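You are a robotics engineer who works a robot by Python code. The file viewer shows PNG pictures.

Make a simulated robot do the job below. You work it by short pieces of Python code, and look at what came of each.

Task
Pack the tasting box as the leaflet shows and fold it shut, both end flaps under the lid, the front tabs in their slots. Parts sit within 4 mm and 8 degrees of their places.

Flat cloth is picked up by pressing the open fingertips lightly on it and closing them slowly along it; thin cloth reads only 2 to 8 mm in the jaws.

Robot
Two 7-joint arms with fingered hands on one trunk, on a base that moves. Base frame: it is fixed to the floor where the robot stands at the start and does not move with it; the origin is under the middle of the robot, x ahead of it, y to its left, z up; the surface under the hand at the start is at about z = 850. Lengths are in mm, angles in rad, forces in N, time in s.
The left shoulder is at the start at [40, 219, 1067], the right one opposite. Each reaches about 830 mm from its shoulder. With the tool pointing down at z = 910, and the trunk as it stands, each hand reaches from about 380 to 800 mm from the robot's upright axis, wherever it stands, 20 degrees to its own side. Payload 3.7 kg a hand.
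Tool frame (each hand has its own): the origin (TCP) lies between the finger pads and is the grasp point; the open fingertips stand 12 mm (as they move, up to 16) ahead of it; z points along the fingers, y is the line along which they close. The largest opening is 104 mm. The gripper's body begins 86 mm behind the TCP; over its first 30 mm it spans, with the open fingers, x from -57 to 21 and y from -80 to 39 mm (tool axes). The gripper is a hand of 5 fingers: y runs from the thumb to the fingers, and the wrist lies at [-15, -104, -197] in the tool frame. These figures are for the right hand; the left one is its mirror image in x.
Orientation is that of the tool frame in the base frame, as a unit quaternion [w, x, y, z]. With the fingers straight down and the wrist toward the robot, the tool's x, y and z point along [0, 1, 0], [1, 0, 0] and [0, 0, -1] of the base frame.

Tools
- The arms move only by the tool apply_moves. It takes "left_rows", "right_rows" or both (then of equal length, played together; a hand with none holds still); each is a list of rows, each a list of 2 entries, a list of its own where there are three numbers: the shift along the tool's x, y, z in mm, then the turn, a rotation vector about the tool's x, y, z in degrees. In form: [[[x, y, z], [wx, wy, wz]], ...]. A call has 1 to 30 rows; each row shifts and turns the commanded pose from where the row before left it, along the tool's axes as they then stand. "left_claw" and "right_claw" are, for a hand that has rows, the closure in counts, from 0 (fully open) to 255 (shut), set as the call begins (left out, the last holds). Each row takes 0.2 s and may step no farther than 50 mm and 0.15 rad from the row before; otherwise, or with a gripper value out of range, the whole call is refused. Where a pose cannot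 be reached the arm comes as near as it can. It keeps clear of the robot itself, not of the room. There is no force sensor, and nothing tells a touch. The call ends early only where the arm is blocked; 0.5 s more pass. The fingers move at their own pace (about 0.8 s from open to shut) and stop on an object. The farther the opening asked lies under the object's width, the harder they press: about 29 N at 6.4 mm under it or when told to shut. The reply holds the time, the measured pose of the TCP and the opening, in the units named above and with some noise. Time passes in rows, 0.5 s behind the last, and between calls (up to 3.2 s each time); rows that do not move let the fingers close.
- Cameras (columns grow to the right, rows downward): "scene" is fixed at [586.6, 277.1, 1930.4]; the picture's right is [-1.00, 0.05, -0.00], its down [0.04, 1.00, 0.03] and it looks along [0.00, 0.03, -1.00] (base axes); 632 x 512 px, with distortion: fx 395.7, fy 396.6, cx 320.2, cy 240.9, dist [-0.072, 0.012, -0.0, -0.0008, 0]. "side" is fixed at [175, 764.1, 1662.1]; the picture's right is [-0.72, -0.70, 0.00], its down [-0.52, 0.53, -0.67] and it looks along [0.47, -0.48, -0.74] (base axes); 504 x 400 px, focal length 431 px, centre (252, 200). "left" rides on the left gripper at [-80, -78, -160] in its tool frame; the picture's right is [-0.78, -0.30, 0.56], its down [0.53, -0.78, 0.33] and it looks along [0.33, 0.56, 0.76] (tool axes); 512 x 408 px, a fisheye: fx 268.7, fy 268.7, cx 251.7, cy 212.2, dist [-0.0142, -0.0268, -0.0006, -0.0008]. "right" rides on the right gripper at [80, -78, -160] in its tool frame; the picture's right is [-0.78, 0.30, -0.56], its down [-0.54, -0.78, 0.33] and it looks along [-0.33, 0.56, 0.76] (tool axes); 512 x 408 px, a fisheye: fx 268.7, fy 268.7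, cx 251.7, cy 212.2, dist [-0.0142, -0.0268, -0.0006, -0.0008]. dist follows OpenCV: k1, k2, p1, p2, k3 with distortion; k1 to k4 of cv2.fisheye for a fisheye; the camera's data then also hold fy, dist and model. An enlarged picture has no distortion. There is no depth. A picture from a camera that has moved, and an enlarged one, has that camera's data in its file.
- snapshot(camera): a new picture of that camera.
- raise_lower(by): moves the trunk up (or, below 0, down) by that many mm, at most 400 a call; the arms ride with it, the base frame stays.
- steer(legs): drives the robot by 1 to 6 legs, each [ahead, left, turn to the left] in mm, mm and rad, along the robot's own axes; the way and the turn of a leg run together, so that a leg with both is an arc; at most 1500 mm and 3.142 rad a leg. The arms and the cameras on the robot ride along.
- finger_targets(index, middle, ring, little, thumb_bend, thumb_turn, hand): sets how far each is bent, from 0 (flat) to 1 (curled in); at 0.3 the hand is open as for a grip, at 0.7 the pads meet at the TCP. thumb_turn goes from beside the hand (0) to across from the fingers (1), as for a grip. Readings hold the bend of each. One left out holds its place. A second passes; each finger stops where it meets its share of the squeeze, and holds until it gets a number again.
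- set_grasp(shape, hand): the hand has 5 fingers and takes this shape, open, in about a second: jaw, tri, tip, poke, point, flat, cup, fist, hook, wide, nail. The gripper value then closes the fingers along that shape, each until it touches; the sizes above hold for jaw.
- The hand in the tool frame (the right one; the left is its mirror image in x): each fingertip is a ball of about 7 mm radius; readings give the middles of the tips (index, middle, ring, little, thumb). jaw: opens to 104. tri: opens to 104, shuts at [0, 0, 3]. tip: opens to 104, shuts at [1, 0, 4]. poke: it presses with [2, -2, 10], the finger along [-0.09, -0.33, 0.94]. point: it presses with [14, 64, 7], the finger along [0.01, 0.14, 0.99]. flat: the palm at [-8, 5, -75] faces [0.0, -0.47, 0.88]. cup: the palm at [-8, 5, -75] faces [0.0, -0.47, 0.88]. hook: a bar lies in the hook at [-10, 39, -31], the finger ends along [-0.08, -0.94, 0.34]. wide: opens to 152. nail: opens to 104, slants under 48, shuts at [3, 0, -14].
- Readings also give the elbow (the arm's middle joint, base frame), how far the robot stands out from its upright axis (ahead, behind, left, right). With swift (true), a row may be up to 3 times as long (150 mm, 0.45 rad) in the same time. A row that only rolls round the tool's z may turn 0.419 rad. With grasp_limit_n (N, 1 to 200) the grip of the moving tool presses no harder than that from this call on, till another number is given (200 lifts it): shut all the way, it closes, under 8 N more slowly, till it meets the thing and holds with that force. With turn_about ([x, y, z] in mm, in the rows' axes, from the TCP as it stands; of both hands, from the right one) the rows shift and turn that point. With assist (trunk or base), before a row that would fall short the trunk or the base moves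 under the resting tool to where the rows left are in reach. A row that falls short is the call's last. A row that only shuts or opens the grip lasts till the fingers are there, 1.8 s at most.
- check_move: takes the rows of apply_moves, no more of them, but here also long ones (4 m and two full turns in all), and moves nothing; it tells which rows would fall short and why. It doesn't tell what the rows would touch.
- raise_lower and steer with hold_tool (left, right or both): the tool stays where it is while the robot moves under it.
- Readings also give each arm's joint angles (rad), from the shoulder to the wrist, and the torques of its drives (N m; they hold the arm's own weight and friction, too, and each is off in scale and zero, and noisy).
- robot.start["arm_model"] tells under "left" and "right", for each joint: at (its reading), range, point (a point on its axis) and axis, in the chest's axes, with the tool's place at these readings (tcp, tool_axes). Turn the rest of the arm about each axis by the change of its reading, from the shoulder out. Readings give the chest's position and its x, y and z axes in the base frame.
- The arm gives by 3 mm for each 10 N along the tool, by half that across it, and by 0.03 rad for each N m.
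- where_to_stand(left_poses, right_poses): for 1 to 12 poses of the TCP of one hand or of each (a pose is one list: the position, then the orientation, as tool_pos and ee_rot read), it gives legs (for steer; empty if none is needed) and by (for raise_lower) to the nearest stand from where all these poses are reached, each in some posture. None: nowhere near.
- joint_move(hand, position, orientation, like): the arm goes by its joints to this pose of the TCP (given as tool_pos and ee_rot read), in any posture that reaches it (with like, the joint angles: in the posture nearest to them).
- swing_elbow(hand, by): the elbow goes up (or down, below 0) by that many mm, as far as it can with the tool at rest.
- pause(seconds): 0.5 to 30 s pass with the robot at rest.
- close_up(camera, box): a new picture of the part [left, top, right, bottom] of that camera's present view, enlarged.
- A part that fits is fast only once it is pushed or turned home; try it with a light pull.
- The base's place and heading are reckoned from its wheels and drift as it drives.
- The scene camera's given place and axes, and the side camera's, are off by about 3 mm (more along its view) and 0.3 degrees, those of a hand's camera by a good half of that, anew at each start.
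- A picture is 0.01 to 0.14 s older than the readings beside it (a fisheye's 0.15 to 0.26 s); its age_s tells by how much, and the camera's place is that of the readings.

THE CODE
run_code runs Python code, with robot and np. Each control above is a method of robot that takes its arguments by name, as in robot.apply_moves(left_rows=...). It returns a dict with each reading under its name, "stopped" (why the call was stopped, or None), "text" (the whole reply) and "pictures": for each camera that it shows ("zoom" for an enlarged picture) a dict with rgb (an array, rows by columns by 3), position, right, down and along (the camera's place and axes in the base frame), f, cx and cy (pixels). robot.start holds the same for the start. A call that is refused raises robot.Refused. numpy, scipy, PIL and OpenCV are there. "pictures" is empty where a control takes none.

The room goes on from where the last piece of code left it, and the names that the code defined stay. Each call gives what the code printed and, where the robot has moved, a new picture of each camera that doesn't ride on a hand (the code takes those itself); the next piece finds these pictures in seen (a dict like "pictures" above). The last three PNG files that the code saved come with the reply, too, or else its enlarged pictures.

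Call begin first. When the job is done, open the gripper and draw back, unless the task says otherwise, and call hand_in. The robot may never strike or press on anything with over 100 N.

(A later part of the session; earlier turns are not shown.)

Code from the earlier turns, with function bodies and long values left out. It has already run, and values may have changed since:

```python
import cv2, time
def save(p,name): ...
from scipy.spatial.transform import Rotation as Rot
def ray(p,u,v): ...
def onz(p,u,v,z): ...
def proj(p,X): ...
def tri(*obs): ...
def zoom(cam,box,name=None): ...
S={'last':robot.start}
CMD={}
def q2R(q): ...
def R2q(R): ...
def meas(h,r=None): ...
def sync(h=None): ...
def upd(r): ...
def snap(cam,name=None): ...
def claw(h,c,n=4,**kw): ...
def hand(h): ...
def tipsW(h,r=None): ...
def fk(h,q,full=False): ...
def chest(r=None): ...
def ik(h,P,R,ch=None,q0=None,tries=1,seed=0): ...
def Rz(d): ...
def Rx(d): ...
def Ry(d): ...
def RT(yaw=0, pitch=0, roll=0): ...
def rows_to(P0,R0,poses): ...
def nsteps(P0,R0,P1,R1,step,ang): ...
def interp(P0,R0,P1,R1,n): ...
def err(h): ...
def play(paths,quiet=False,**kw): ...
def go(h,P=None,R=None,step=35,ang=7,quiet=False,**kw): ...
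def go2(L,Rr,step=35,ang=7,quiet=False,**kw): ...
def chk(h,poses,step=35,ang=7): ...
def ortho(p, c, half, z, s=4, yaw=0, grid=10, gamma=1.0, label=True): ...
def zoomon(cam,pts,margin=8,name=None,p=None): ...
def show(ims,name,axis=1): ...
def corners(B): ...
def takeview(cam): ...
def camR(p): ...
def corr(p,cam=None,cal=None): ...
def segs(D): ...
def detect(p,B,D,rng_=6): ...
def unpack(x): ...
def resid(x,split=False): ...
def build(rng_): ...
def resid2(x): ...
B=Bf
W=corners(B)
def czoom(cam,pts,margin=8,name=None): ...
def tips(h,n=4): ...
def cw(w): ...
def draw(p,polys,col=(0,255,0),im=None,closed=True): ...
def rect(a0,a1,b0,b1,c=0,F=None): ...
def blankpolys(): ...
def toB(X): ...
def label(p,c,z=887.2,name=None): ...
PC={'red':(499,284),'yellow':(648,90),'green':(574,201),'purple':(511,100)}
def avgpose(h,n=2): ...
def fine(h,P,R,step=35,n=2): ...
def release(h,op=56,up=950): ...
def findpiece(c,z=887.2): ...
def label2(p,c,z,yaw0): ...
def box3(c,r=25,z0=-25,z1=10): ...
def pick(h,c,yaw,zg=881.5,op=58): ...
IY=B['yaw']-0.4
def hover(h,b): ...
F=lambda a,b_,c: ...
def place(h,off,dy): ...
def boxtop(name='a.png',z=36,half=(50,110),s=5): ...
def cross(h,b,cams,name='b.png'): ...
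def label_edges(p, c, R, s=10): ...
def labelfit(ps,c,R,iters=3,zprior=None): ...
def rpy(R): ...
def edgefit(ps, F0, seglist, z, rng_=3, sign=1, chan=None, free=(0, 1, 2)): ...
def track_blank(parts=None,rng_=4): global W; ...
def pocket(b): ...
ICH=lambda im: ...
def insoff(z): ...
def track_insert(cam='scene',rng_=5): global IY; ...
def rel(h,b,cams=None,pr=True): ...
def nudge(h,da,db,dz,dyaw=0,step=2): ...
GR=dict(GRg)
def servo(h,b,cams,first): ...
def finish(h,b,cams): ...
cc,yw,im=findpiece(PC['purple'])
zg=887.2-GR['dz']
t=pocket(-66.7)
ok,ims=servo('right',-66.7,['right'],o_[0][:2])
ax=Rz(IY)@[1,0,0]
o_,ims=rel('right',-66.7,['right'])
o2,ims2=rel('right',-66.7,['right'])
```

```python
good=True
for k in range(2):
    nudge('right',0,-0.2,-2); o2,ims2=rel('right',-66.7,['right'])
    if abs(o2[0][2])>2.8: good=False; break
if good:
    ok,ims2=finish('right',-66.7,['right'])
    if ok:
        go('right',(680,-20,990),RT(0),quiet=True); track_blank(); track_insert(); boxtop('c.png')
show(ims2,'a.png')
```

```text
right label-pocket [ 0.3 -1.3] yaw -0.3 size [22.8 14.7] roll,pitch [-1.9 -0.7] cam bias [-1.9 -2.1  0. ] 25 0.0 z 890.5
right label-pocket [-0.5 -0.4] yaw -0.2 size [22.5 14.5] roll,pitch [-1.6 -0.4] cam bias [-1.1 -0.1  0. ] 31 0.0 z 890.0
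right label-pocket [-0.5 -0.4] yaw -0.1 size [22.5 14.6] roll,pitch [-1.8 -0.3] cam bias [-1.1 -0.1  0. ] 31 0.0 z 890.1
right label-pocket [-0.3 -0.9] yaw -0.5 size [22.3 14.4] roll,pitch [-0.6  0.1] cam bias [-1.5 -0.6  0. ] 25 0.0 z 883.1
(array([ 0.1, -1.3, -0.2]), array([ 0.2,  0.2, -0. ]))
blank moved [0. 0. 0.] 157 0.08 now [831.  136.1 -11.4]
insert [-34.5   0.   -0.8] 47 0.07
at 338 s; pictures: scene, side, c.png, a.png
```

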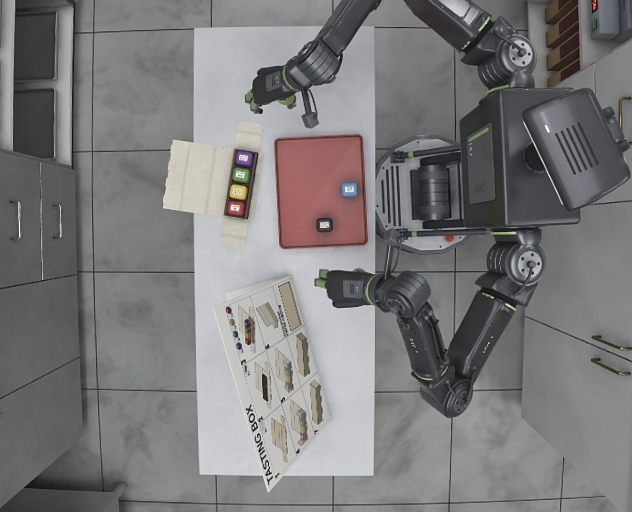

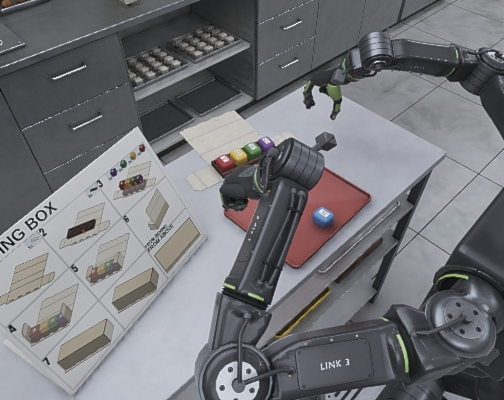

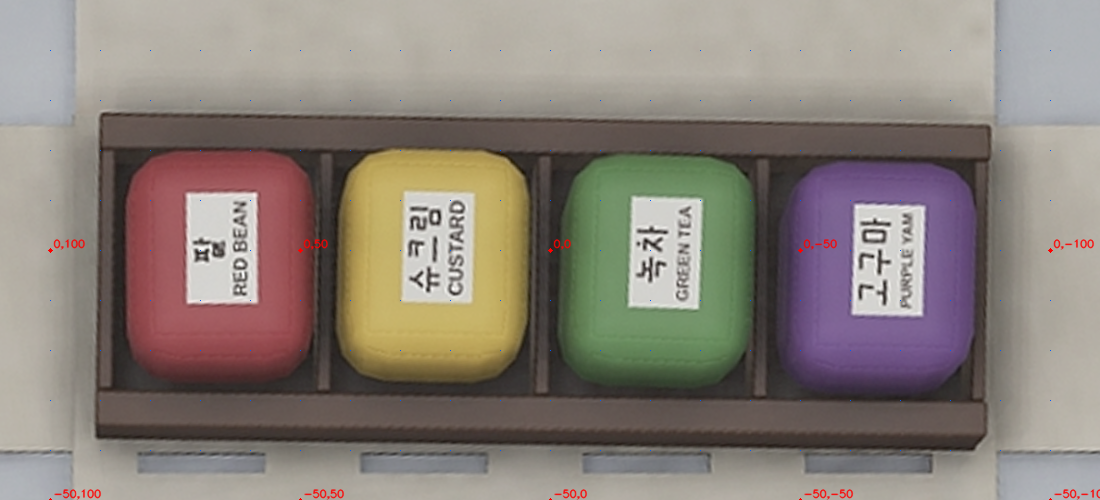

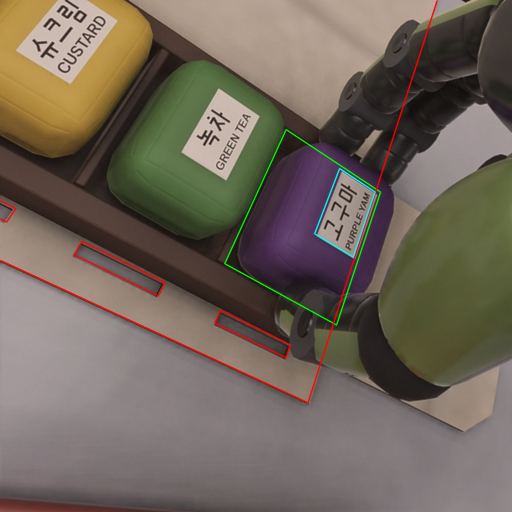

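```python
def plane(p,O,U,V,hu,hv,s=8,grid=5,gamma=0.6):
    # U to the right, V up in the picture
    H,Wd=int(2*hv*s),int(2*hu*s); uu=(np.arange(Wd)+.5)/s-hu; vv=hv-(np.arange(H)+.5)/s
    UU,VV=np.meshgrid(uu,vv); X=np.array(O)+UU[...,None]*np.array(U)+VV[...,None]*np.array(V)
    uv=proj(p,X.reshape(-1,3)).reshape(H,Wd,2).astype(np.float32)
    im=cv2.remap(np.asarray(p['rgb']).astype(np.uint8),uv[...,0],uv[...,1],cv2.INTER_CUBIC)
    im=np.ascontiguousarray((255*(im/255.)**gamma).astype(np.uint8))
    if grid:
        for a in np.arange(-np.floor(hu/grid)*grid,hu,grid):
            for b in np.arange(-np.floor(hv/grid)*grid,hv,grid):
                cv2.circle(im,(int((a+hu)*s),int((hv-b)*s)),3 if a==0 and b==0 else 1,(255,0,0) if (a%50==0 and b%50==0) or (a%(2*grid)==0 and b%(2*grid)==0) else (0,120,255),-1)
    return im
upd(robot.set_grasp(shape='nail',hand='right')); claw('right',cw(44),n=6); hand('right')
print(chk('right',[((680,120,1030),RT(45,0,35))]).split('\n')[0])
go('left',(620,330,1000),RT(0),quiet=True); go('right',(680,120,1030),RT(45,0,35))
T,Pw=tips('right',4); P,R=avgpose('right',2); print(T)
ims=[]
for i in (0,4):
    c=P+R@T[i]; z=czoom('left',box3(c,18,-18,18),2); ims.append(plane(z,c,R[:,1],-R[:,2],22,22,s=12))
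show(ims,'a.png')
c=P+R@[2,0,-50]; z=czoom('left',box3(c,60,-60,60),2); show(plane(z,P+R@[2,0,-50],R[:,1],-R[:,2],80,70,s=5,grid=10),'b.png')
```

```text
right nail w 43.5 bend [0.62, 0.93, 0.95, 0.96, 0.4, 1.0] tips [[0.9, 28.7, -14.1], [-9.3, -3.5, -46.8], [-25.1, -6.9, -55.3], [-35.9, -8.2, -62.5], [0.9, -29.2, -15.1]]
right hand would fall short: row 1 (row 1: joint 7 at its end (1 is at the shoulder); short by 4.0 mm and 0.035 rad; another posture of the arm reaches the last pose; with assist the robot looks for a place from which the rows are in reach)
right at [ 681.4  112.7 1027.3] err [ 1.4 -7.3 -2.7] [-1.1 -0.4 -1.4]
[[  0.9  28.7 -14.1]
 [ -9.3  -3.5 -46.8]
 [-25.1  -6.9 -55.3]
 [-35.9  -8.2 -62.5]
 [  0.9 -29.2 -15.1]]
at 349 s; pictures: scene, side, a.png, b.png
```

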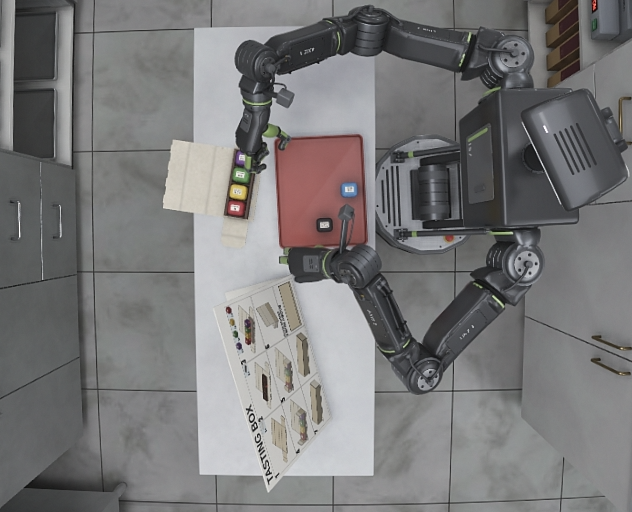

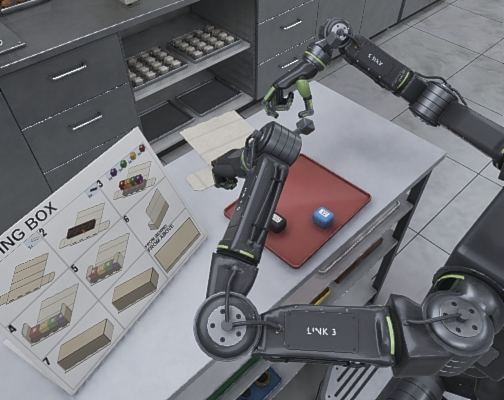

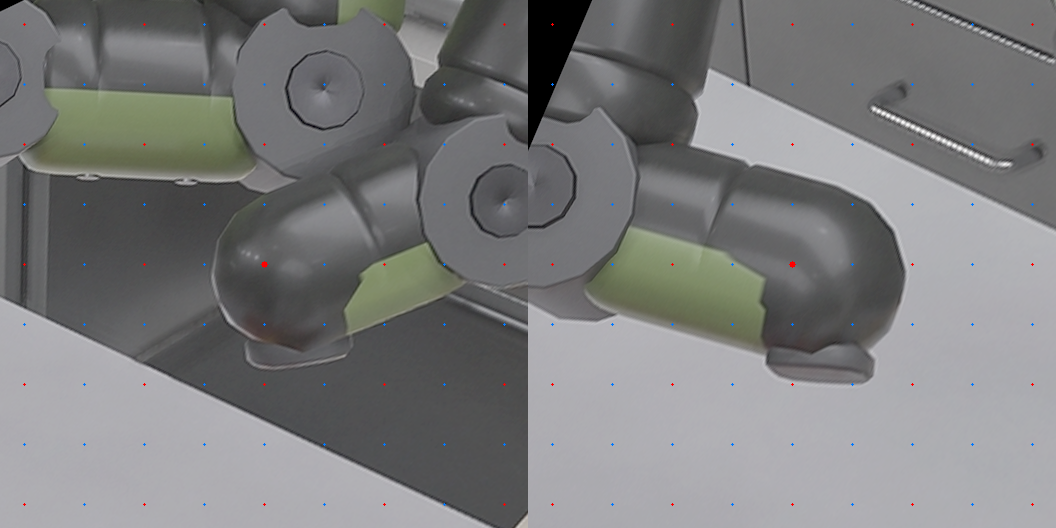

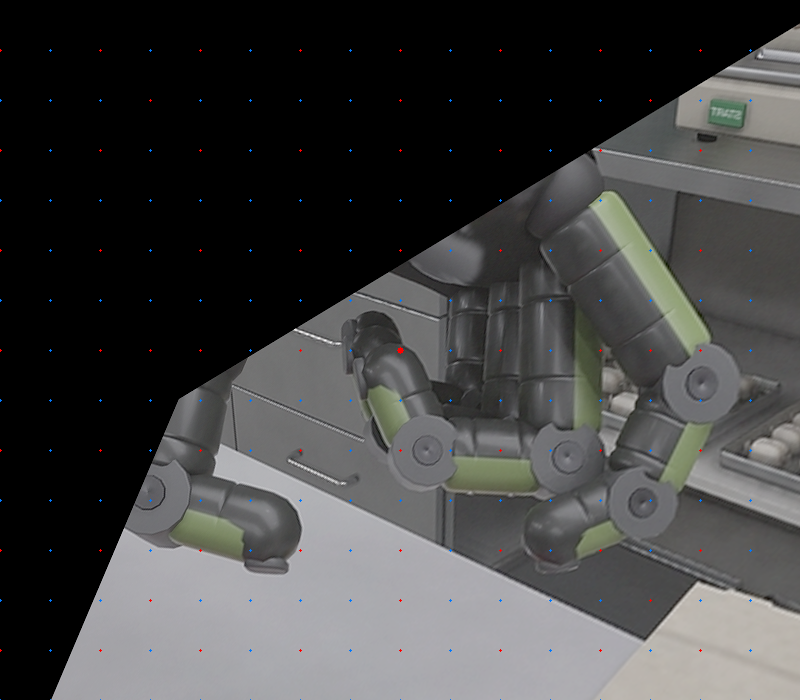

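```python
sync('right'); go('right',(660,40,1030),RT(0),quiet=True); go('left',(580,380,1040),RT(0),quiet=True)
for c in [140,135,130,120,100,80,60]:
    claw('right',c,n=8); r=S['last']; print(c,r['right_gripper_width'],r['right_fingertips'][0],r['right_fingertips'][4],r['right_bend'])
for c in [100,120,130,135,140]:
    claw('right',c,n=8); r=S['last']; print(c,r['right_gripper_width'],r['right_fingertips'][0],r['right_fingertips'][4],r['right_bend'])
for kw in [dict(thumb_bend=0.35),dict(thumb_bend=0.25),dict(thumb_bend=0.1),dict(thumb_turn=0.5),dict(thumb_turn=0.0)]:
    r=upd(robot.finger_targets(hand='right',**kw)); print(kw,r['right_fingertips'][0],r['right_fingertips'][4],r['right_bend'])
claw('right',140,n=8); hand('right')
for kw in [dict(index=0.55),dict(index=0.75),dict(index=0.85),dict(index=0.95)]:
    r=upd(robot.finger_targets(hand='right',**kw)); print(kw,r['right_fingertips'][0],r['right_fingertips'][4],r['right_bend'])
```

```text
140 46.2 [1.2, 30.1, -13.6] [0.6, -31.6, -15.0] [0.61, 0.93, 0.95, 0.96, 0.39, 1.0]
135 49.1 [0.7, 31.4, -13.6] [1.1, -32.8, -13.7] [0.59, 0.93, 0.95, 0.96, 0.38, 1.0]
130 50.9 [1.0, 31.4, -11.8] [1.7, -33.6, -13.5] [0.57, 0.93, 0.95, 0.96, 0.38, 1.0]
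120 55.0 [-0.2, 35.1, -8.8] [-0.5, -35.7, -9.8] [0.54, 0.93, 0.95, 0.96, 0.38, 1.0]
100 62.3 [0.0, 38.3, -2.6] [0.2, -39.0, -4.4] [0.48, 0.93, 0.95, 0.96, 0.38, 1.0]
80 71.4 [-1.1, 42.3, 3.5] [-0.3, -44.4, 1.1] [0.42, 0.93, 0.95, 0.96, 0.44, 1.0]
60 75.4 [0.0, 47.2, 4.0] [-0.1, -46.6, 1.4] [0.39, 0.93, 0.95, 0.96, 0.42, 0.99]
100 63.2 [0.1, 38.9, -2.7] [-0.6, -40.3, -3.3] [0.48, 0.93, 0.95, 0.96, 0.39, 1.0]
120 55.0 [0.2, 35.4, -8.4] [-0.1, -35.9, -9.8] [0.54, 0.93, 0.95, 0.96, 0.38, 1.0]
130 50.9 [-0.2, 31.3, -10.7] [0.3, -31.9, -13.4] [0.57, 0.93, 0.95, 0.96, 0.38, 1.0]
135 49.5 [1.3, 31.1, -13.3] [0.4, -32.3, -13.1] [0.59, 0.93, 0.95, 0.96, 0.38, 1.0]
140 47.0 [1.3, 30.5, -14.0] [1.5, -30.8, -15.2] [0.6, 0.93, 0.95, 0.96, 0.39, 1.0]
{'thumb_bend': 0.35} [1.3, 30.5, -14.0] [-4.8, -32.4, -6.5] [0.6, 0.93, 0.95, 0.96, 0.36, 1.0]
{'thumb_bend': 0.25} [1.3, 30.5, -14.0] [-8.0, -46.1, -0.3] [0.6, 0.93, 0.95, 0.96, 0.38, 1.0]
{'thumb_bend': 0.1} [1.3, 30.5, -14.0] [-14.3, -67.4, -3.4] [0.6, 0.93, 0.95, 0.96, 0.13, 1.0]
{'thumb_turn': 0.5} [1.3, 30.5, -14.0] [-5.5, -74.4, -4.9] [0.6, 0.93, 0.95, 0.96, 0.03, 1.0]
{'thumb_turn': 0.0} [1.3, 30.5, -14.0] [19.0, -74.2, -4.7] [0.6, 0.93, 0.95, 0.96, 0.17, 0.86]
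right nail w 47.6 bend [0.61, 0.93, 0.95, 0.96, 0.38, 1.0] tips [[1.1, 30.3, -14.2], [-9.3, -3.5, -46.8], [-25.0, -7.4, -55.4], [-35.9, -8.2, -62.5], [1.6, -30.8, -13.8]]
{'index': 0.55} [5.0, 24.1, -9.6] [1.6, -30.8, -13.8] [0.66, 0.93, 0.95, 0.96, 0.39, 1.0]
{'index': 0.75} [7.0, 16.9, -5.1] [1.6, -30.8, -13.8] [0.71, 0.93, 0.95, 0.96, 0.39, 1.0]
{'index': 0.85} [5.3, 1.4, -11.9] [1.6, -30.8, -13.8] [0.77, 0.93, 0.95, 0.96, 0.39, 1.0]
{'index': 0.95} [6.5, -12.3, -22.8] [1.6, -30.8, -13.8] [0.83, 0.93, 0.95, 0.96, 0.39, 1.0]
at 393 s; pictures: scene, side
```

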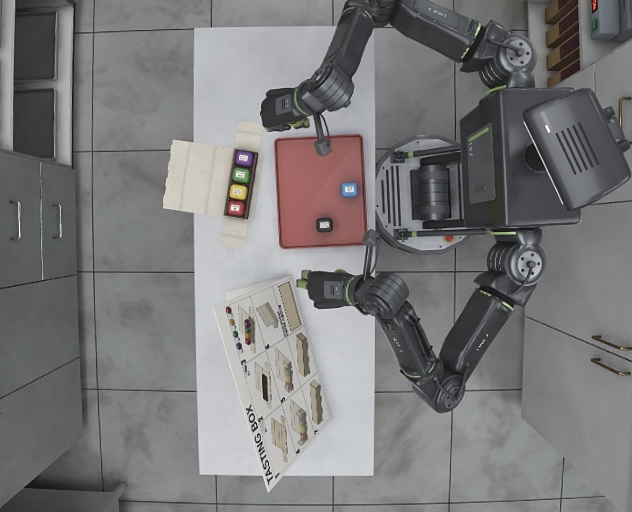

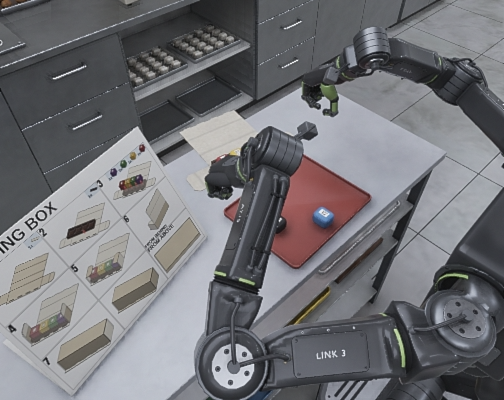

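```python
claw('right',100,n=6); claw('right',113,n=6)
go2((np.array((600,320,980.)),RT(-35,10)),(np.array((700,90,1000.)),RT(35,0,28)))
ims=[]
for c in [113,124]:
    claw('right',c,n=6)
    T,Pw=tips('right',2); P,R=avgpose('right',2); print(S['last']['right_gripper_width'],T[[0,4]])
    row=[]
    for i in (4,0):
        c=P+R@T[i]; z=czoom('left',box3(c,18,-18,18),2); row.append(plane(z,c,R[:,1],-R[:,2],22,18,s=12))
        print(R.T@(z['position']-c))
    ims.append(np.hstack(row))
show(ims,'a.png',0)
```

```text
left at [601.8 322.3 980.4] err [1.8 2.3 0.4] [ 0.   0.  -0.4]
right at [699.4  89.9 999.4] err [-0.6 -0.1 -0.6] [-0.1 -0.1 -0.2]
57.9 [[  0.   35.1  -6.7]
 [  0.3 -37.   -6.7]]
[333.2 -18.3  43.9]
[333.5 -90.4  43.9]
53.2 [[  0.2  33.7 -10.1]
 [ -0.1 -35.3 -11.2]]
[333.5 -20.   48.4]
[333.2 -89.   47.3]
at 406 s; pictures: scene, side, a.png
```

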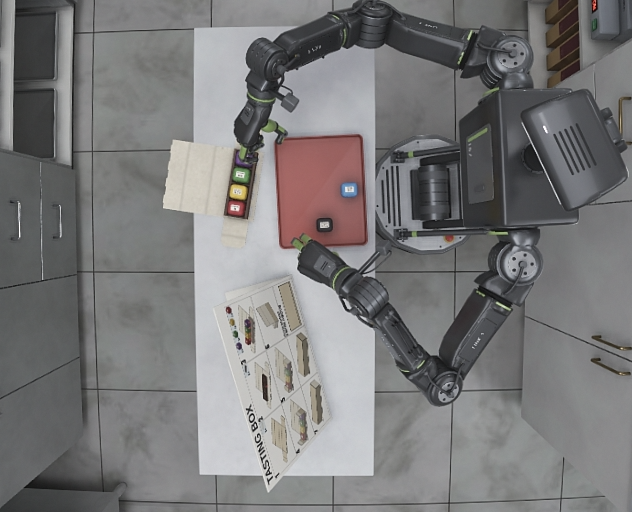

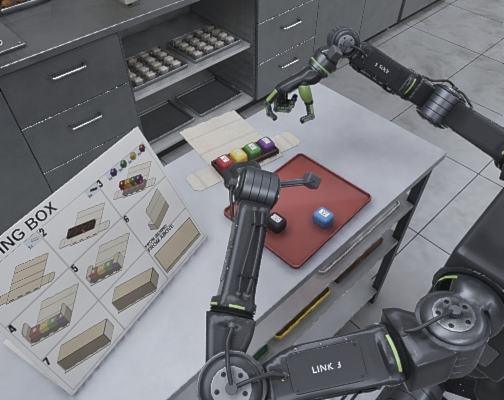

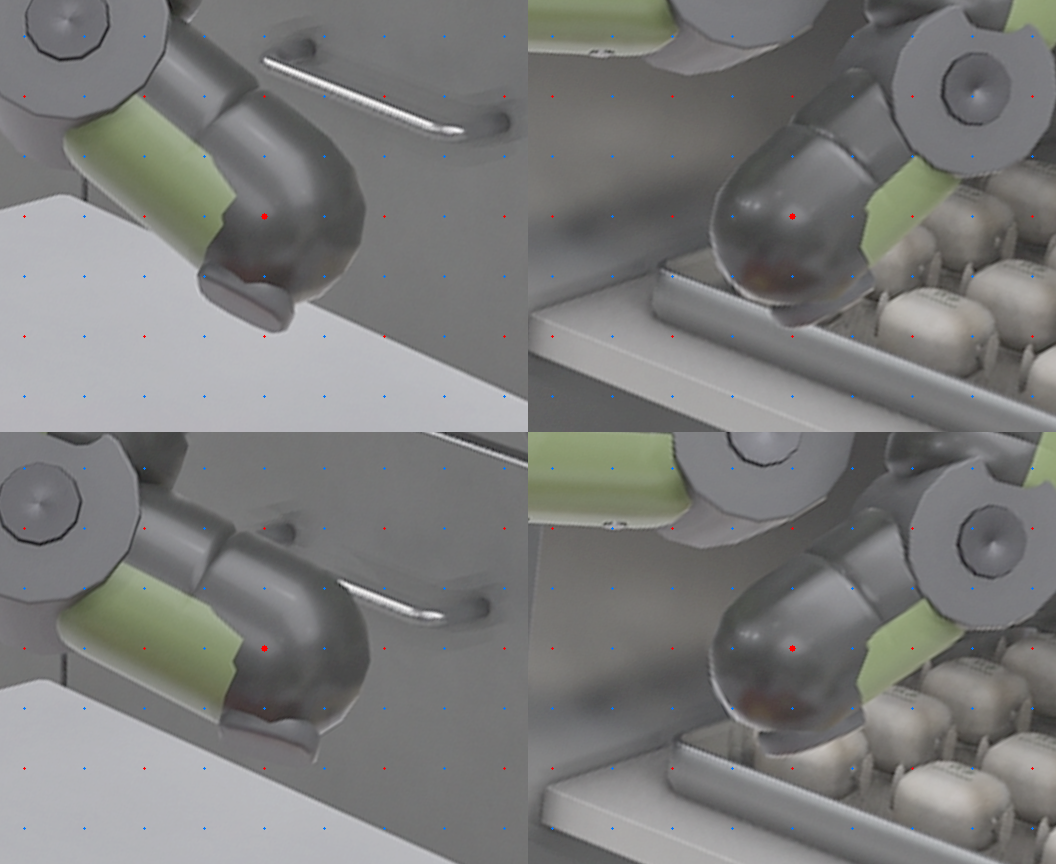

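```python
BY=B['yaw']; Aax=Rz(BY)@[1,0,0]; Bax=Rz(BY)@[0,1,0]
claw('right',96,n=4); claw('right',107,n=6)
g=W(-33.6,-152)
go('right',(g[0],g[1],930),RT(BY),quiet=True); fine('right',(g[0],g[1],870),RT(BY),step=15); go('right',(g[0],g[1],859),step=3)
T,Pw=tips('right',2); print(S['last']['right_gripper_width'],T[[0,4]]); print([toB(x) for x in Pw[[0,4]]])
a=czoom('right',rect(-85,15,-180,-120)+rect(-85,15,-180,-120,25),3); show(draw(a,[rect(-67.8,-0.5,-172.7,-95)]),'a.png')
b=czoom('left',rect(-85,15,-180,-120)+rect(-85,15,-180,-120,25),3,'b.png')
```

```text
right at [768.1  -5.5 859.1] err [0.1 0.8 0.1] [ 0.   0.  -0.2]
60.2 [[  0.5  36.6  -5.5]
 [  0.8 -38.5  -4.9]]
[array([   2.9, -150.8,   13.7]), array([ -72.2, -150.3,   13.1])]
at 415 s; pictures: scene, side, a.png, b.png
```

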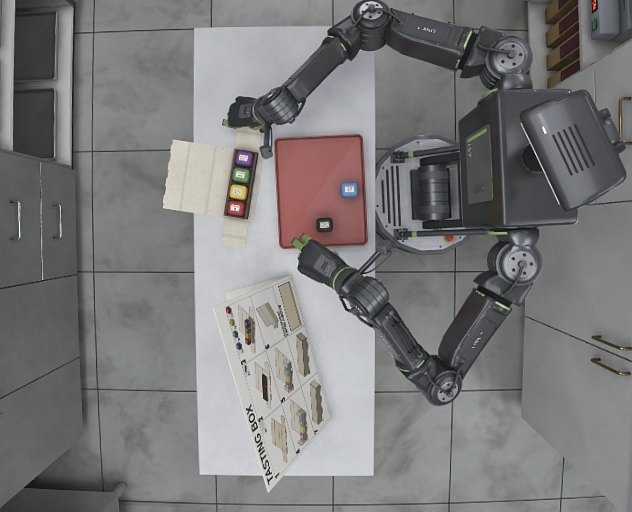

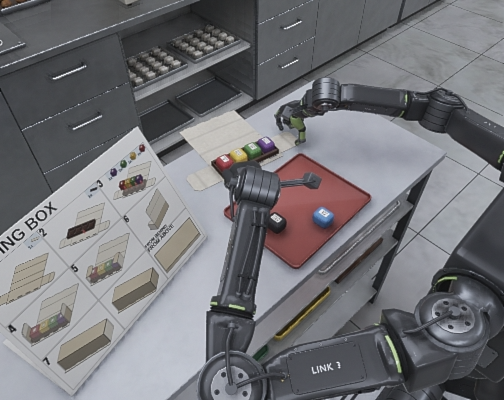

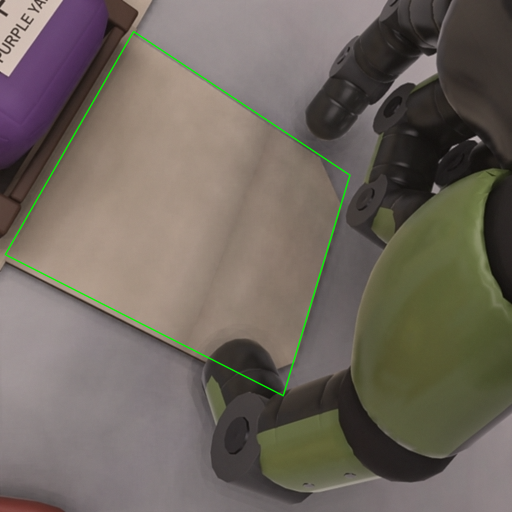

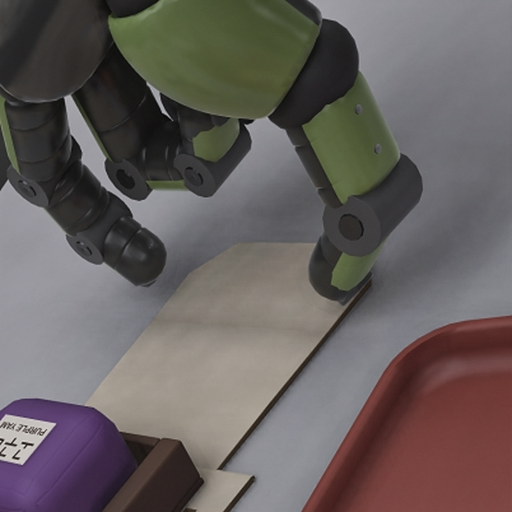

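```python
def st(h,idx=(0,4)):
    r=S['last']; Pw=tipsW(h); return 'z %.1f err %s w %.1f tipsT %s tipsB %s'%(meas(h)[0][2],err(h)[0],r[h+'_gripper_width'],np.array(r[h+'_fingertips'])[list(idx)].tolist(),[np.round(toB(Pw[i]),1).tolist() for i in idx])
for z in [856,854.5,853,852,851]:
    P=CMD['right'][0].copy(); P[2]=z; go('right',P,step=1.5,quiet=True); print(z,st('right'),S['last']['right_joint torques'][:4])
    if err('right')[0][2]>1.6: break
a=czoom('right',rect(-85,15,-180,-120)+rect(-85,15,-180,-120,25),3)
b=czoom('left',rect(-85,15,-180,-120)+rect(-85,15,-180,-120,25),3); show([a['rgb'],b['rgb']],'a.png')
```

```text
856 z 857.4 err [1.4 0.6 1.4] w 60.2 tipsT [[0.5, 36.6, -5.5], [0.8, -38.5, -4.9]] tipsB [[4.3, -150.8, 11.8], [-70.8, -150.2, 11.1]] [17.1, -1.52, 3.83, 2.79]
854.5 z 856.3 err [ 0.7 -0.2  1.8] w 60.2 tipsT [[0.5, 36.6, -5.5], [0.8, -38.5, -4.9]] tipsB [[3.7, -151.7, 10.6], [-71.4, -151.1, 10.0]] [17.29, -0.37, 3.97, 3.3]
at 416 s; pictures: scene, side, a.png
```

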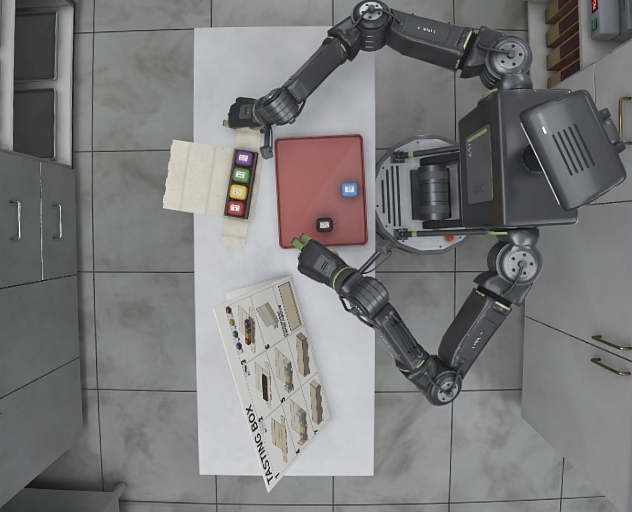

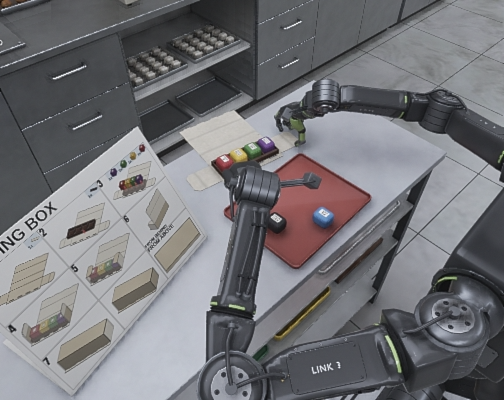

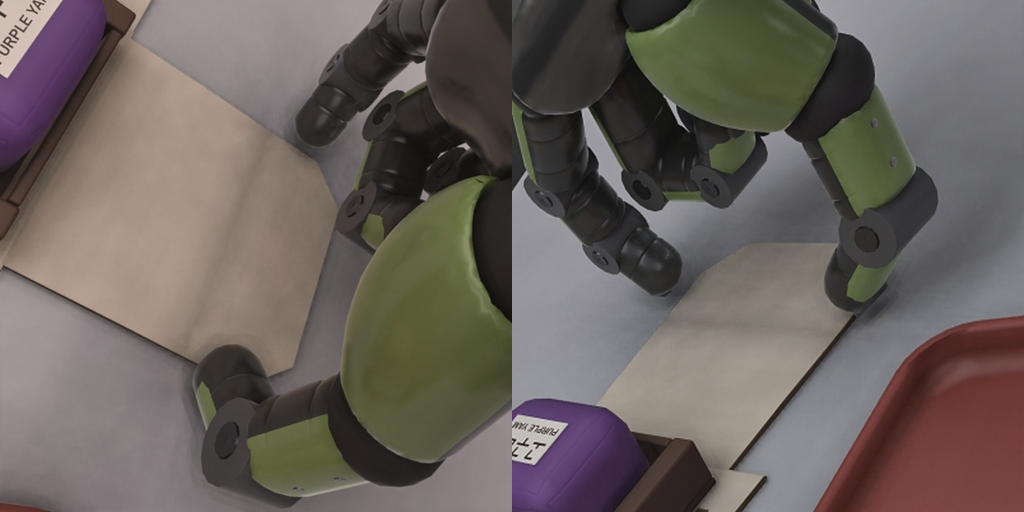

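```python
for z in [853.5,852.5,851.5,850.5,849.5]:
    P=CMD['right'][0].copy(); P[2]=z; go('right',P,step=1.5,quiet=True); print(z,st('right'),S['last']['right_joint torques'][:4])
    if err('right')[0][2]>3.2: break
a=czoom('right',rect(-85,15,-180,-120)+rect(-85,15,-180,-120,25),3)
b=czoom('left',rect(-85,15,-180,-120)+rect(-85,15,-180,-120,25),3); show([a['rgb'],b['rgb']],'a.png')
```

```text
853.5 z 855.6 err [-0.8 -0.1  2.1] w 60.2 tipsT [[0.5, 36.6, -5.5], [0.8, -38.5, -4.9]] tipsB [[2.3, -151.9, 9.9], [-72.8, -151.4, 9.4]] [17.54, -0.79, 3.79, 2.76]
852.5 z 853.7 err [-0.7  1.2  1.2] w 59.6 tipsT [[0.5, 36.6, -5.5], [-0.1, -37.6, -5.9]] tipsB [[2.1, -150.6, 8.0], [-72.1, -150.9, 8.4]] [17.13, -1.42, 3.63, 2.79]
851.5 z 854.1 err [-0.7  1.2  2.6] w 60.1 tipsT [[0.5, 36.6, -5.5], [-0.1, -37.6, -5.9]] tipsB [[2.1, -150.6, 8.5], [-72.1, -151.0, 8.8]] [15.65, -0.63, 3.4, 2.8]
850.5 z 853.9 err [-0.6  1.5  3.4] w 60.1 tipsT [[0.5, 36.6, -5.5], [-0.7, -38.1, -5.9]] tipsB [[2.1, -150.3, 8.2], [-72.6, -151.2, 8.6]] [15.4, -1.31, 2.88, 2.61]
at 418 s; pictures: scene, side, a.png
```

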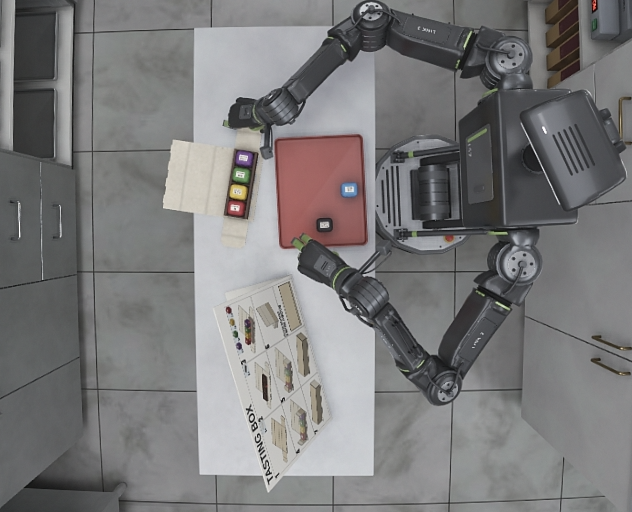

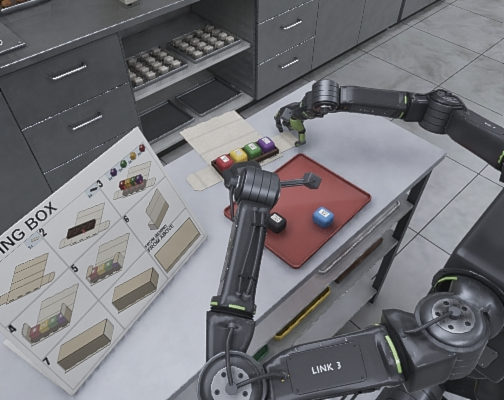

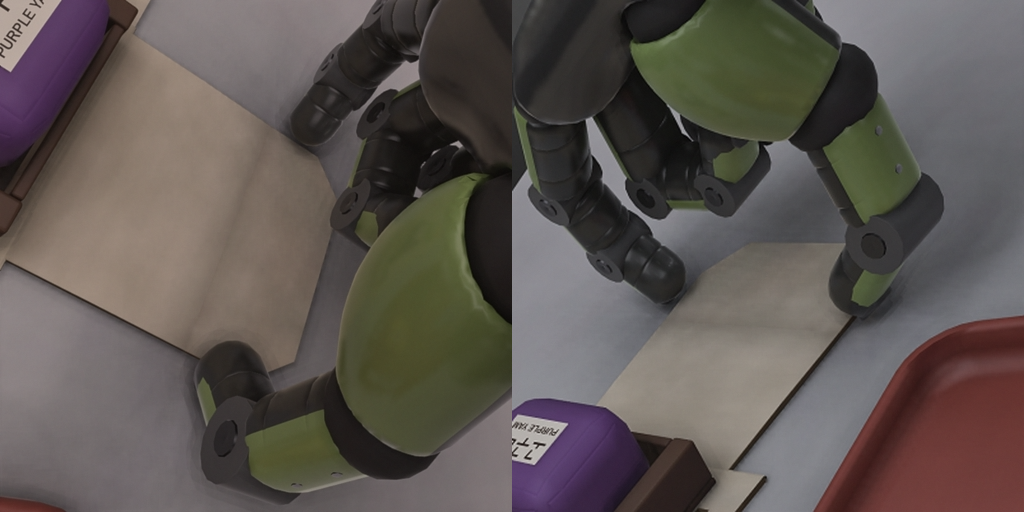

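```python
P=CMD['right'][0].copy(); P[2]=849.8; go('right',P,quiet=True)
claw('right',150,n=8,grasp_limit_n=7); print(st('right'),S['last']['right_joint torques'][:4])
def rotabout(P,R,O,ax,deg):
    Q=Rot.from_rotvec(np.radians(deg)*np.array(ax)).as_matrix(); return O+Q@(P-O),Q@R
def two(pts,cams=('right','left'),name='a.png',m=3):
    ps=[czoom(c,pts,m) for c in cams]; show([p['rgb'] for p in ps],name); return ps
two(rect(-85,15,-180,-120)+rect(-85,15,-180,-120,25))
```

```text
z 851.4 err [ 1.1 -0.5  1.6] w 43.4 tipsT [[0.5, 29.0, -13.9], [1.1, -28.8, -14.4]] tipsB [[-3.4, -151.9, 14.1], [-61.2, -151.1, 14.6]] [17.59, -1.12, 3.68, 3.11]
at 421 s; pictures: scene, side, a.png
```

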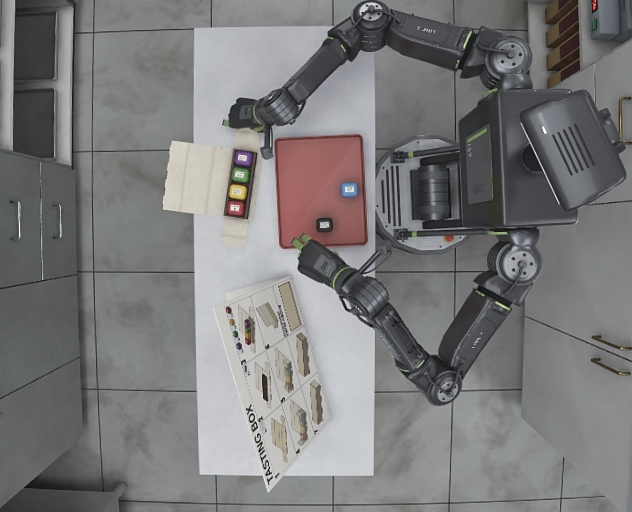

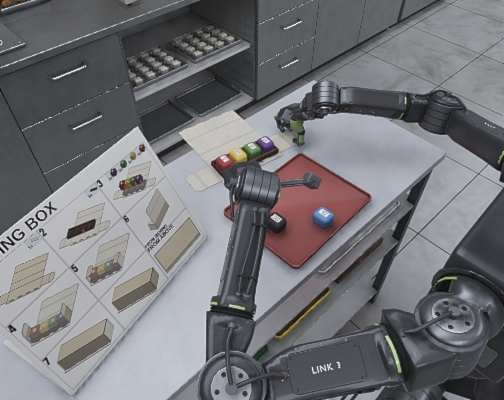

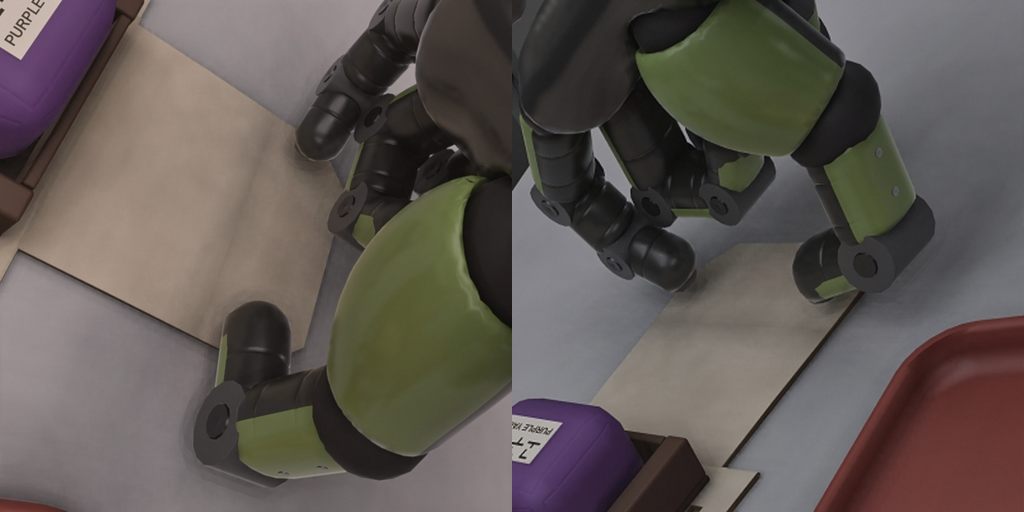

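```python
P=CMD['right'][0].copy(); P[2]=880; go('right',P,step=8,quiet=True); claw('right',96,n=3); claw('right',109,n=5)
go('right',P+[-30,-70,40],quiet=True)
track_blank(rng_=6); track_blank(rng_=3); track_insert()
BY=B['yaw']; Aax=Rz(BY)@[1,0,0]; Bax=Rz(BY)@[0,1,0]
g=W(-34.2,-151)
go('right',(g[0],g[1],900),RT(BY),quiet=True); fine('right',(g[0],g[1],868),RT(BY),step=12); go('right',(g[0],g[1],857),step=3,quiet=True); print(st('right'))
a=czoom('right',rect(-85,15,-180,-120)+rect(-85,15,-180,-120,25),3)
x,n,m=edgefit([a],((B['x'],B['y']),BY),[(0,-1,-67.83,(-140,-100)),(0,1,-0.5,(-140,-100)),(1,-1,-172.7,(-50,-20))],B['z'],3,free=(0,1)); print(x,n,m, x[0]+np.radians(x[2])*130)
show(draw(a,[rect(-67.8,-0.5,-172.7,-95)]),'a.png')
```

```text
blank moved [1.5 0.6 0.9] 157 0.06 now [832.6 136.3 -10.5]
blank moved [-0.  -0.1 -0. ] 157 0.03 now [832.5 136.3 -10.5]
insert [-34.5   0.2  -0.8] 47 0.08
z 858.5 err [-1.9  0.2  1.5] w 59.4 tipsT [[0.1, 36.8, -4.3], [1.3, -38.6, -6.4]] tipsB [[0.8, -151.0, 11.6], [-74.6, -149.9, 13.8]]
[-0.6 -1.1  0.1] 17 0.09248907549833518 -0.2708072420404793
at 431 s; pictures: scene, side, a.png
```

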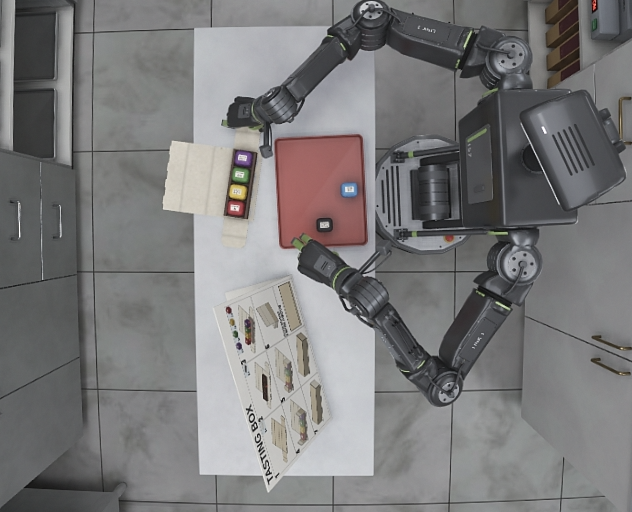

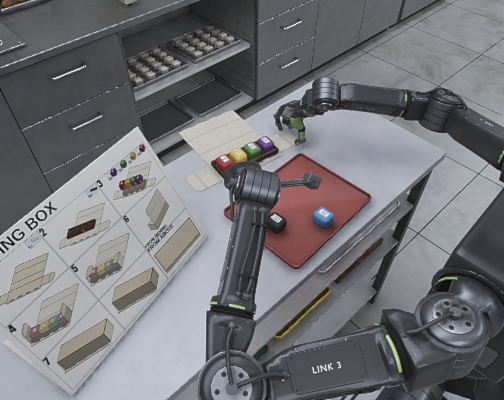

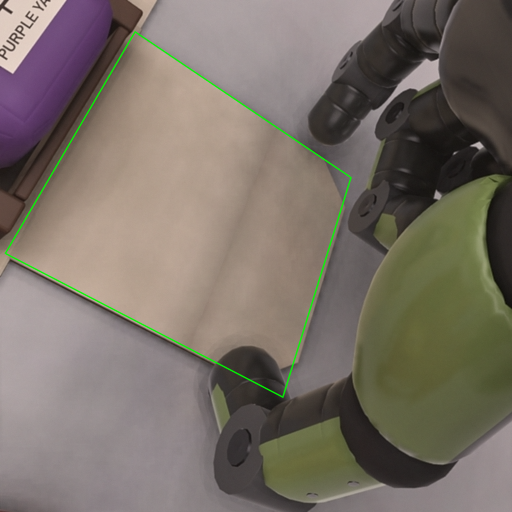

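```python
def mv(h,da=0,db=0,dz=0,step=2,quiet=True,**kw): go(h,CMD[h][0]+Rz(B['yaw'])@[da,db,dz],step=step,quiet=quiet,**kw)
mv('right',da=2.0); mv('right',dz=-2); print(st('right'))
da=-34.4-np.mean([toB(x)[0] for x in tipsW('right')[[0,4]]]); print(da)
if abs(da)>0.9: mv('right',da=da*0.8); print(st('right'))
mv('right',dz=848.5-CMD['right'][0][2],step=1.5); print(st('right'),S['last']['right_joint torques'][:4])
FP=rect(-80,10,-170,-132)+rect(-80,10,-170,-132,15)
p1=two(FP,name='a.png')
claw('right',118,n=5); print(st('right'),S['last']['right_joint torques'][:4])
p2=two(FP,name='b.png')
```

```text
z 856.9 err [-1.4 -1.1  1.9] w 59.4 tipsT [[0.1, 36.8, -4.3], [1.3, -38.6, -6.4]] tipsB [[3.4, -152.1, 10.0], [-72.0, -151.1, 12.2]]
-0.1105335661836051
z 852.9 err [-0.5 -0.2  4.4] w 59.3 tipsT [[0.1, 36.8, -4.3], [1.3, -38.6, -6.4]] tipsB [[4.1, -151.1, 6.0], [-71.3, -150.1, 8.2]] [14.3, -1.36, 2.4, 2.4]
z 852.5 err [-0.5 -0.5  4. ] w 59.0 tipsT [[0.9, 34.4, -5.7], [0.3, -37.4, -6.2]] tipsB [[1.8, -150.6, 7.1], [-70.0, -151.3, 7.5]] [14.77, -1.32, 2.43, 2.5]
at 435 s; pictures: scene, side, a.png, b.png
```

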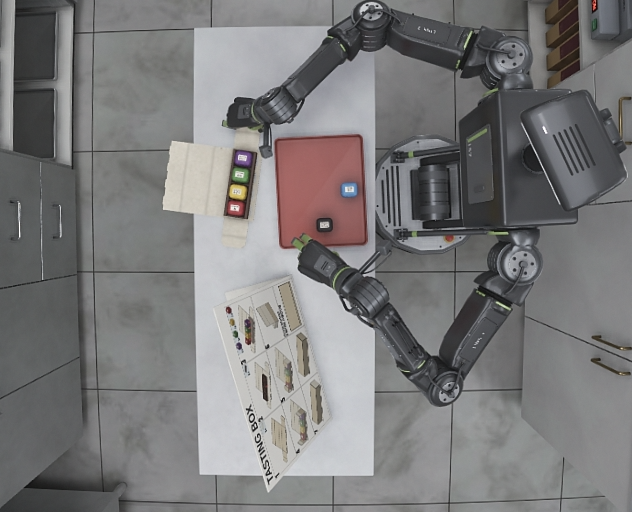

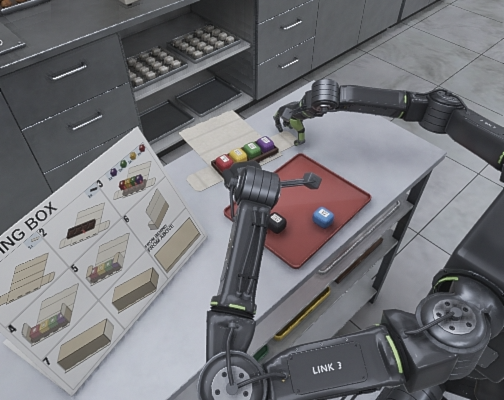

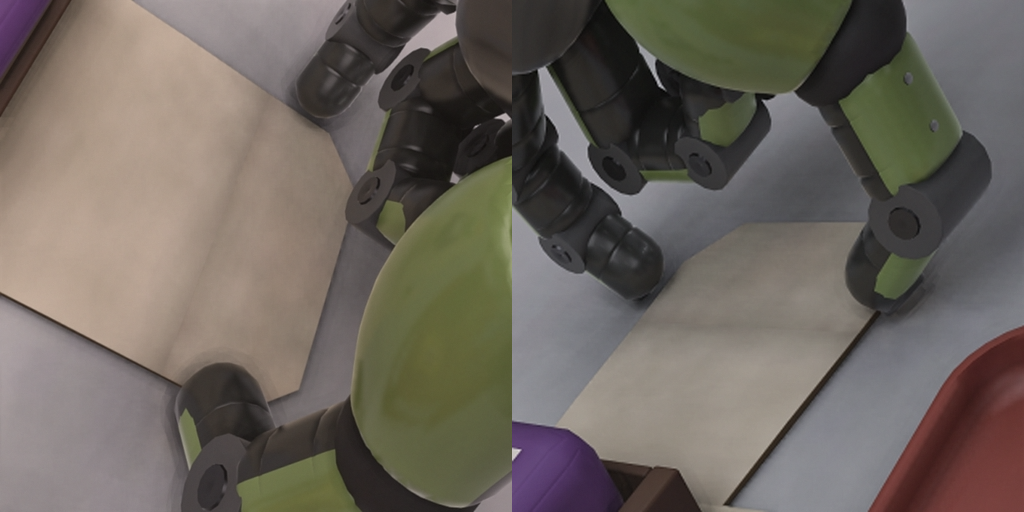

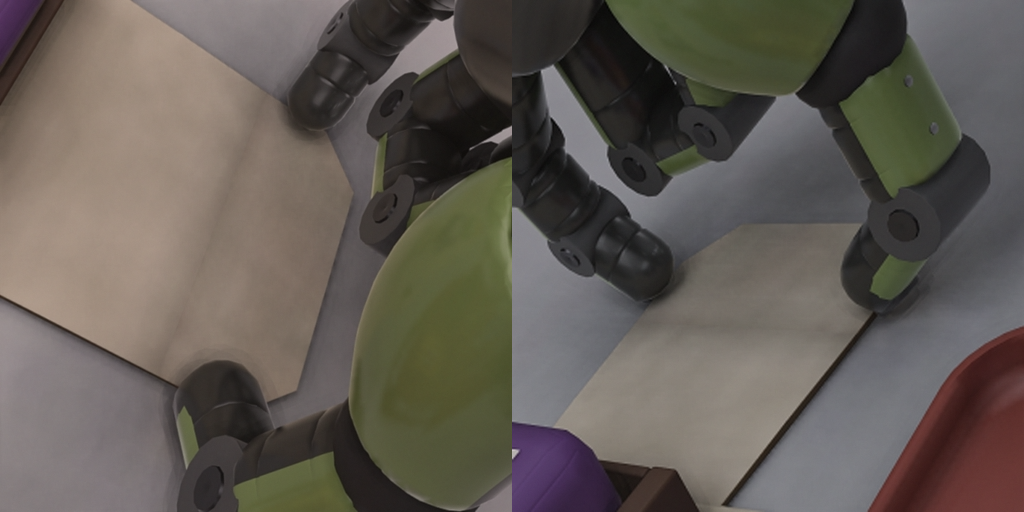

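```python
mv('right',dz=3.5,step=1.5); print(st('right'))
HO=W(-34,-95,-0.7); P0,R0=CMD['right']; P0=P0.copy()
play({'right':[rotabout(P0,R0,HO,Aax,-d) for d in np.arange(1.5,10.6,1.5)]},quiet=True); print(st('right'))
two(rect(-85,15,-180,-90)+rect(-85,15,-180,-90,25))
```

```text
z 852.6 err [-0.7 -0.6  0.6] w 59.0 tipsT [[0.9, 34.4, -5.7], [0.3, -37.4, -6.2]] tipsB [[1.6, -150.8, 7.1], [-70.2, -151.4, 7.7]]
z 861.7 err [-0.9  0.3 -0.5] w 59.0 tipsT [[1.6, 33.6, -5.1], [0.0, -35.9, -6.7]] tipsB [[0.4, -147.0, 15.4], [-69.1, -148.6, 17.0]]
at 437 s; pictures: scene, side, a.png
```

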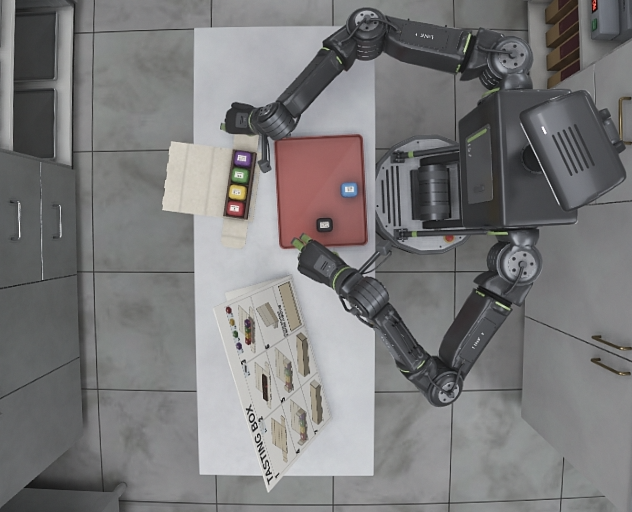

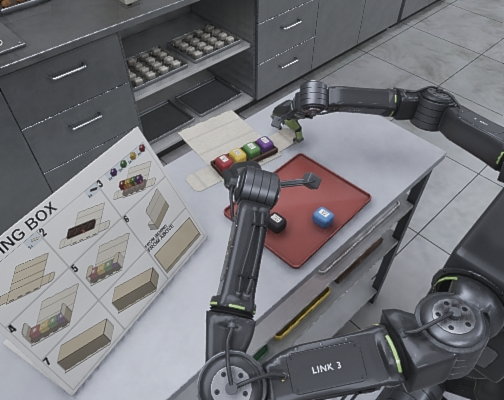

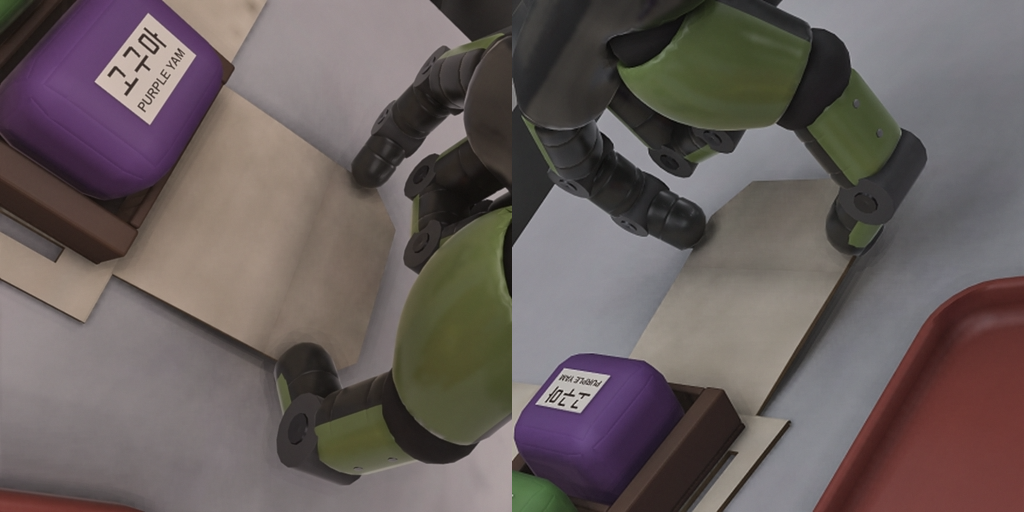

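```python
print(chk('right',[rotabout(P0,R0,HO,Aax,-d) for d in np.arange(15,66,5)]).split('\n')[0])
play({'right':[rotabout(P0,R0,HO,Aax,-d) for d in np.arange(12,30.1,2)]},quiet=True); print(st('right'))
def endpoly(sg,t1,t2,c=0):
    # wall angle t1, flap angle t2 relative to the wall (deg); outline of the inner face
    t1,t12=np.radians(t1),np.radians(t1+t2); b1,z1=95+47*np.cos(t1),47*np.sin(t1)
    f=lambda s:(b1+s*np.cos(t12),z1+s*np.sin(t12))
    (b2,z2),(b3,z3)=f(20),f(30.7)
    return [[W(-0.5,sg*95,c),W(-0.5,sg*b1,z1+c),W(-67.8,sg*b1,z1+c),W(-67.8,sg*95,c)],
            [W(-0.5,sg*b1,z1+c),W(-0.5,sg*b2,z2+c),W(-11,sg*b3,z3+c),W(-57.3,sg*b3,z3+c),W(-67.8,sg*b2,z2+c),W(-67.8,sg*b1,z1+c)]]
pts_=rect(-85,15,-180,-60)+rect(-85,15,-180,-60,55)
ps=[czoom(c,pts_,3) for c in ('right','left')]
show([draw(p,endpoly(-1,30,0)+blankpolys()) for p in ps],'a.png')
```

```text
right hand would fall short: row 11 (row 11: joint 2 at its end (1 is at the shoulder); short by 5.0 mm and 0.087 rad; no clear posture reaches the last pose from here; it does with the base 100.0 mm ahead and 0.0 to the left; it does with the tool turned by [0.175, -0.105, 0.175] rad about the base axes; with assist the robot looks for a place from which the rows are in reach)
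z 881.8 err [0.6 1.4 2. ] w 59.0 tipsT [[1.6, 33.6, -5.1], [0.0, -35.9, -6.7]] tipsB [[1.7, -137.4, 34.4], [-67.8, -137.9, 36.2]]
at 440 s; pictures: scene, side, a.png
```

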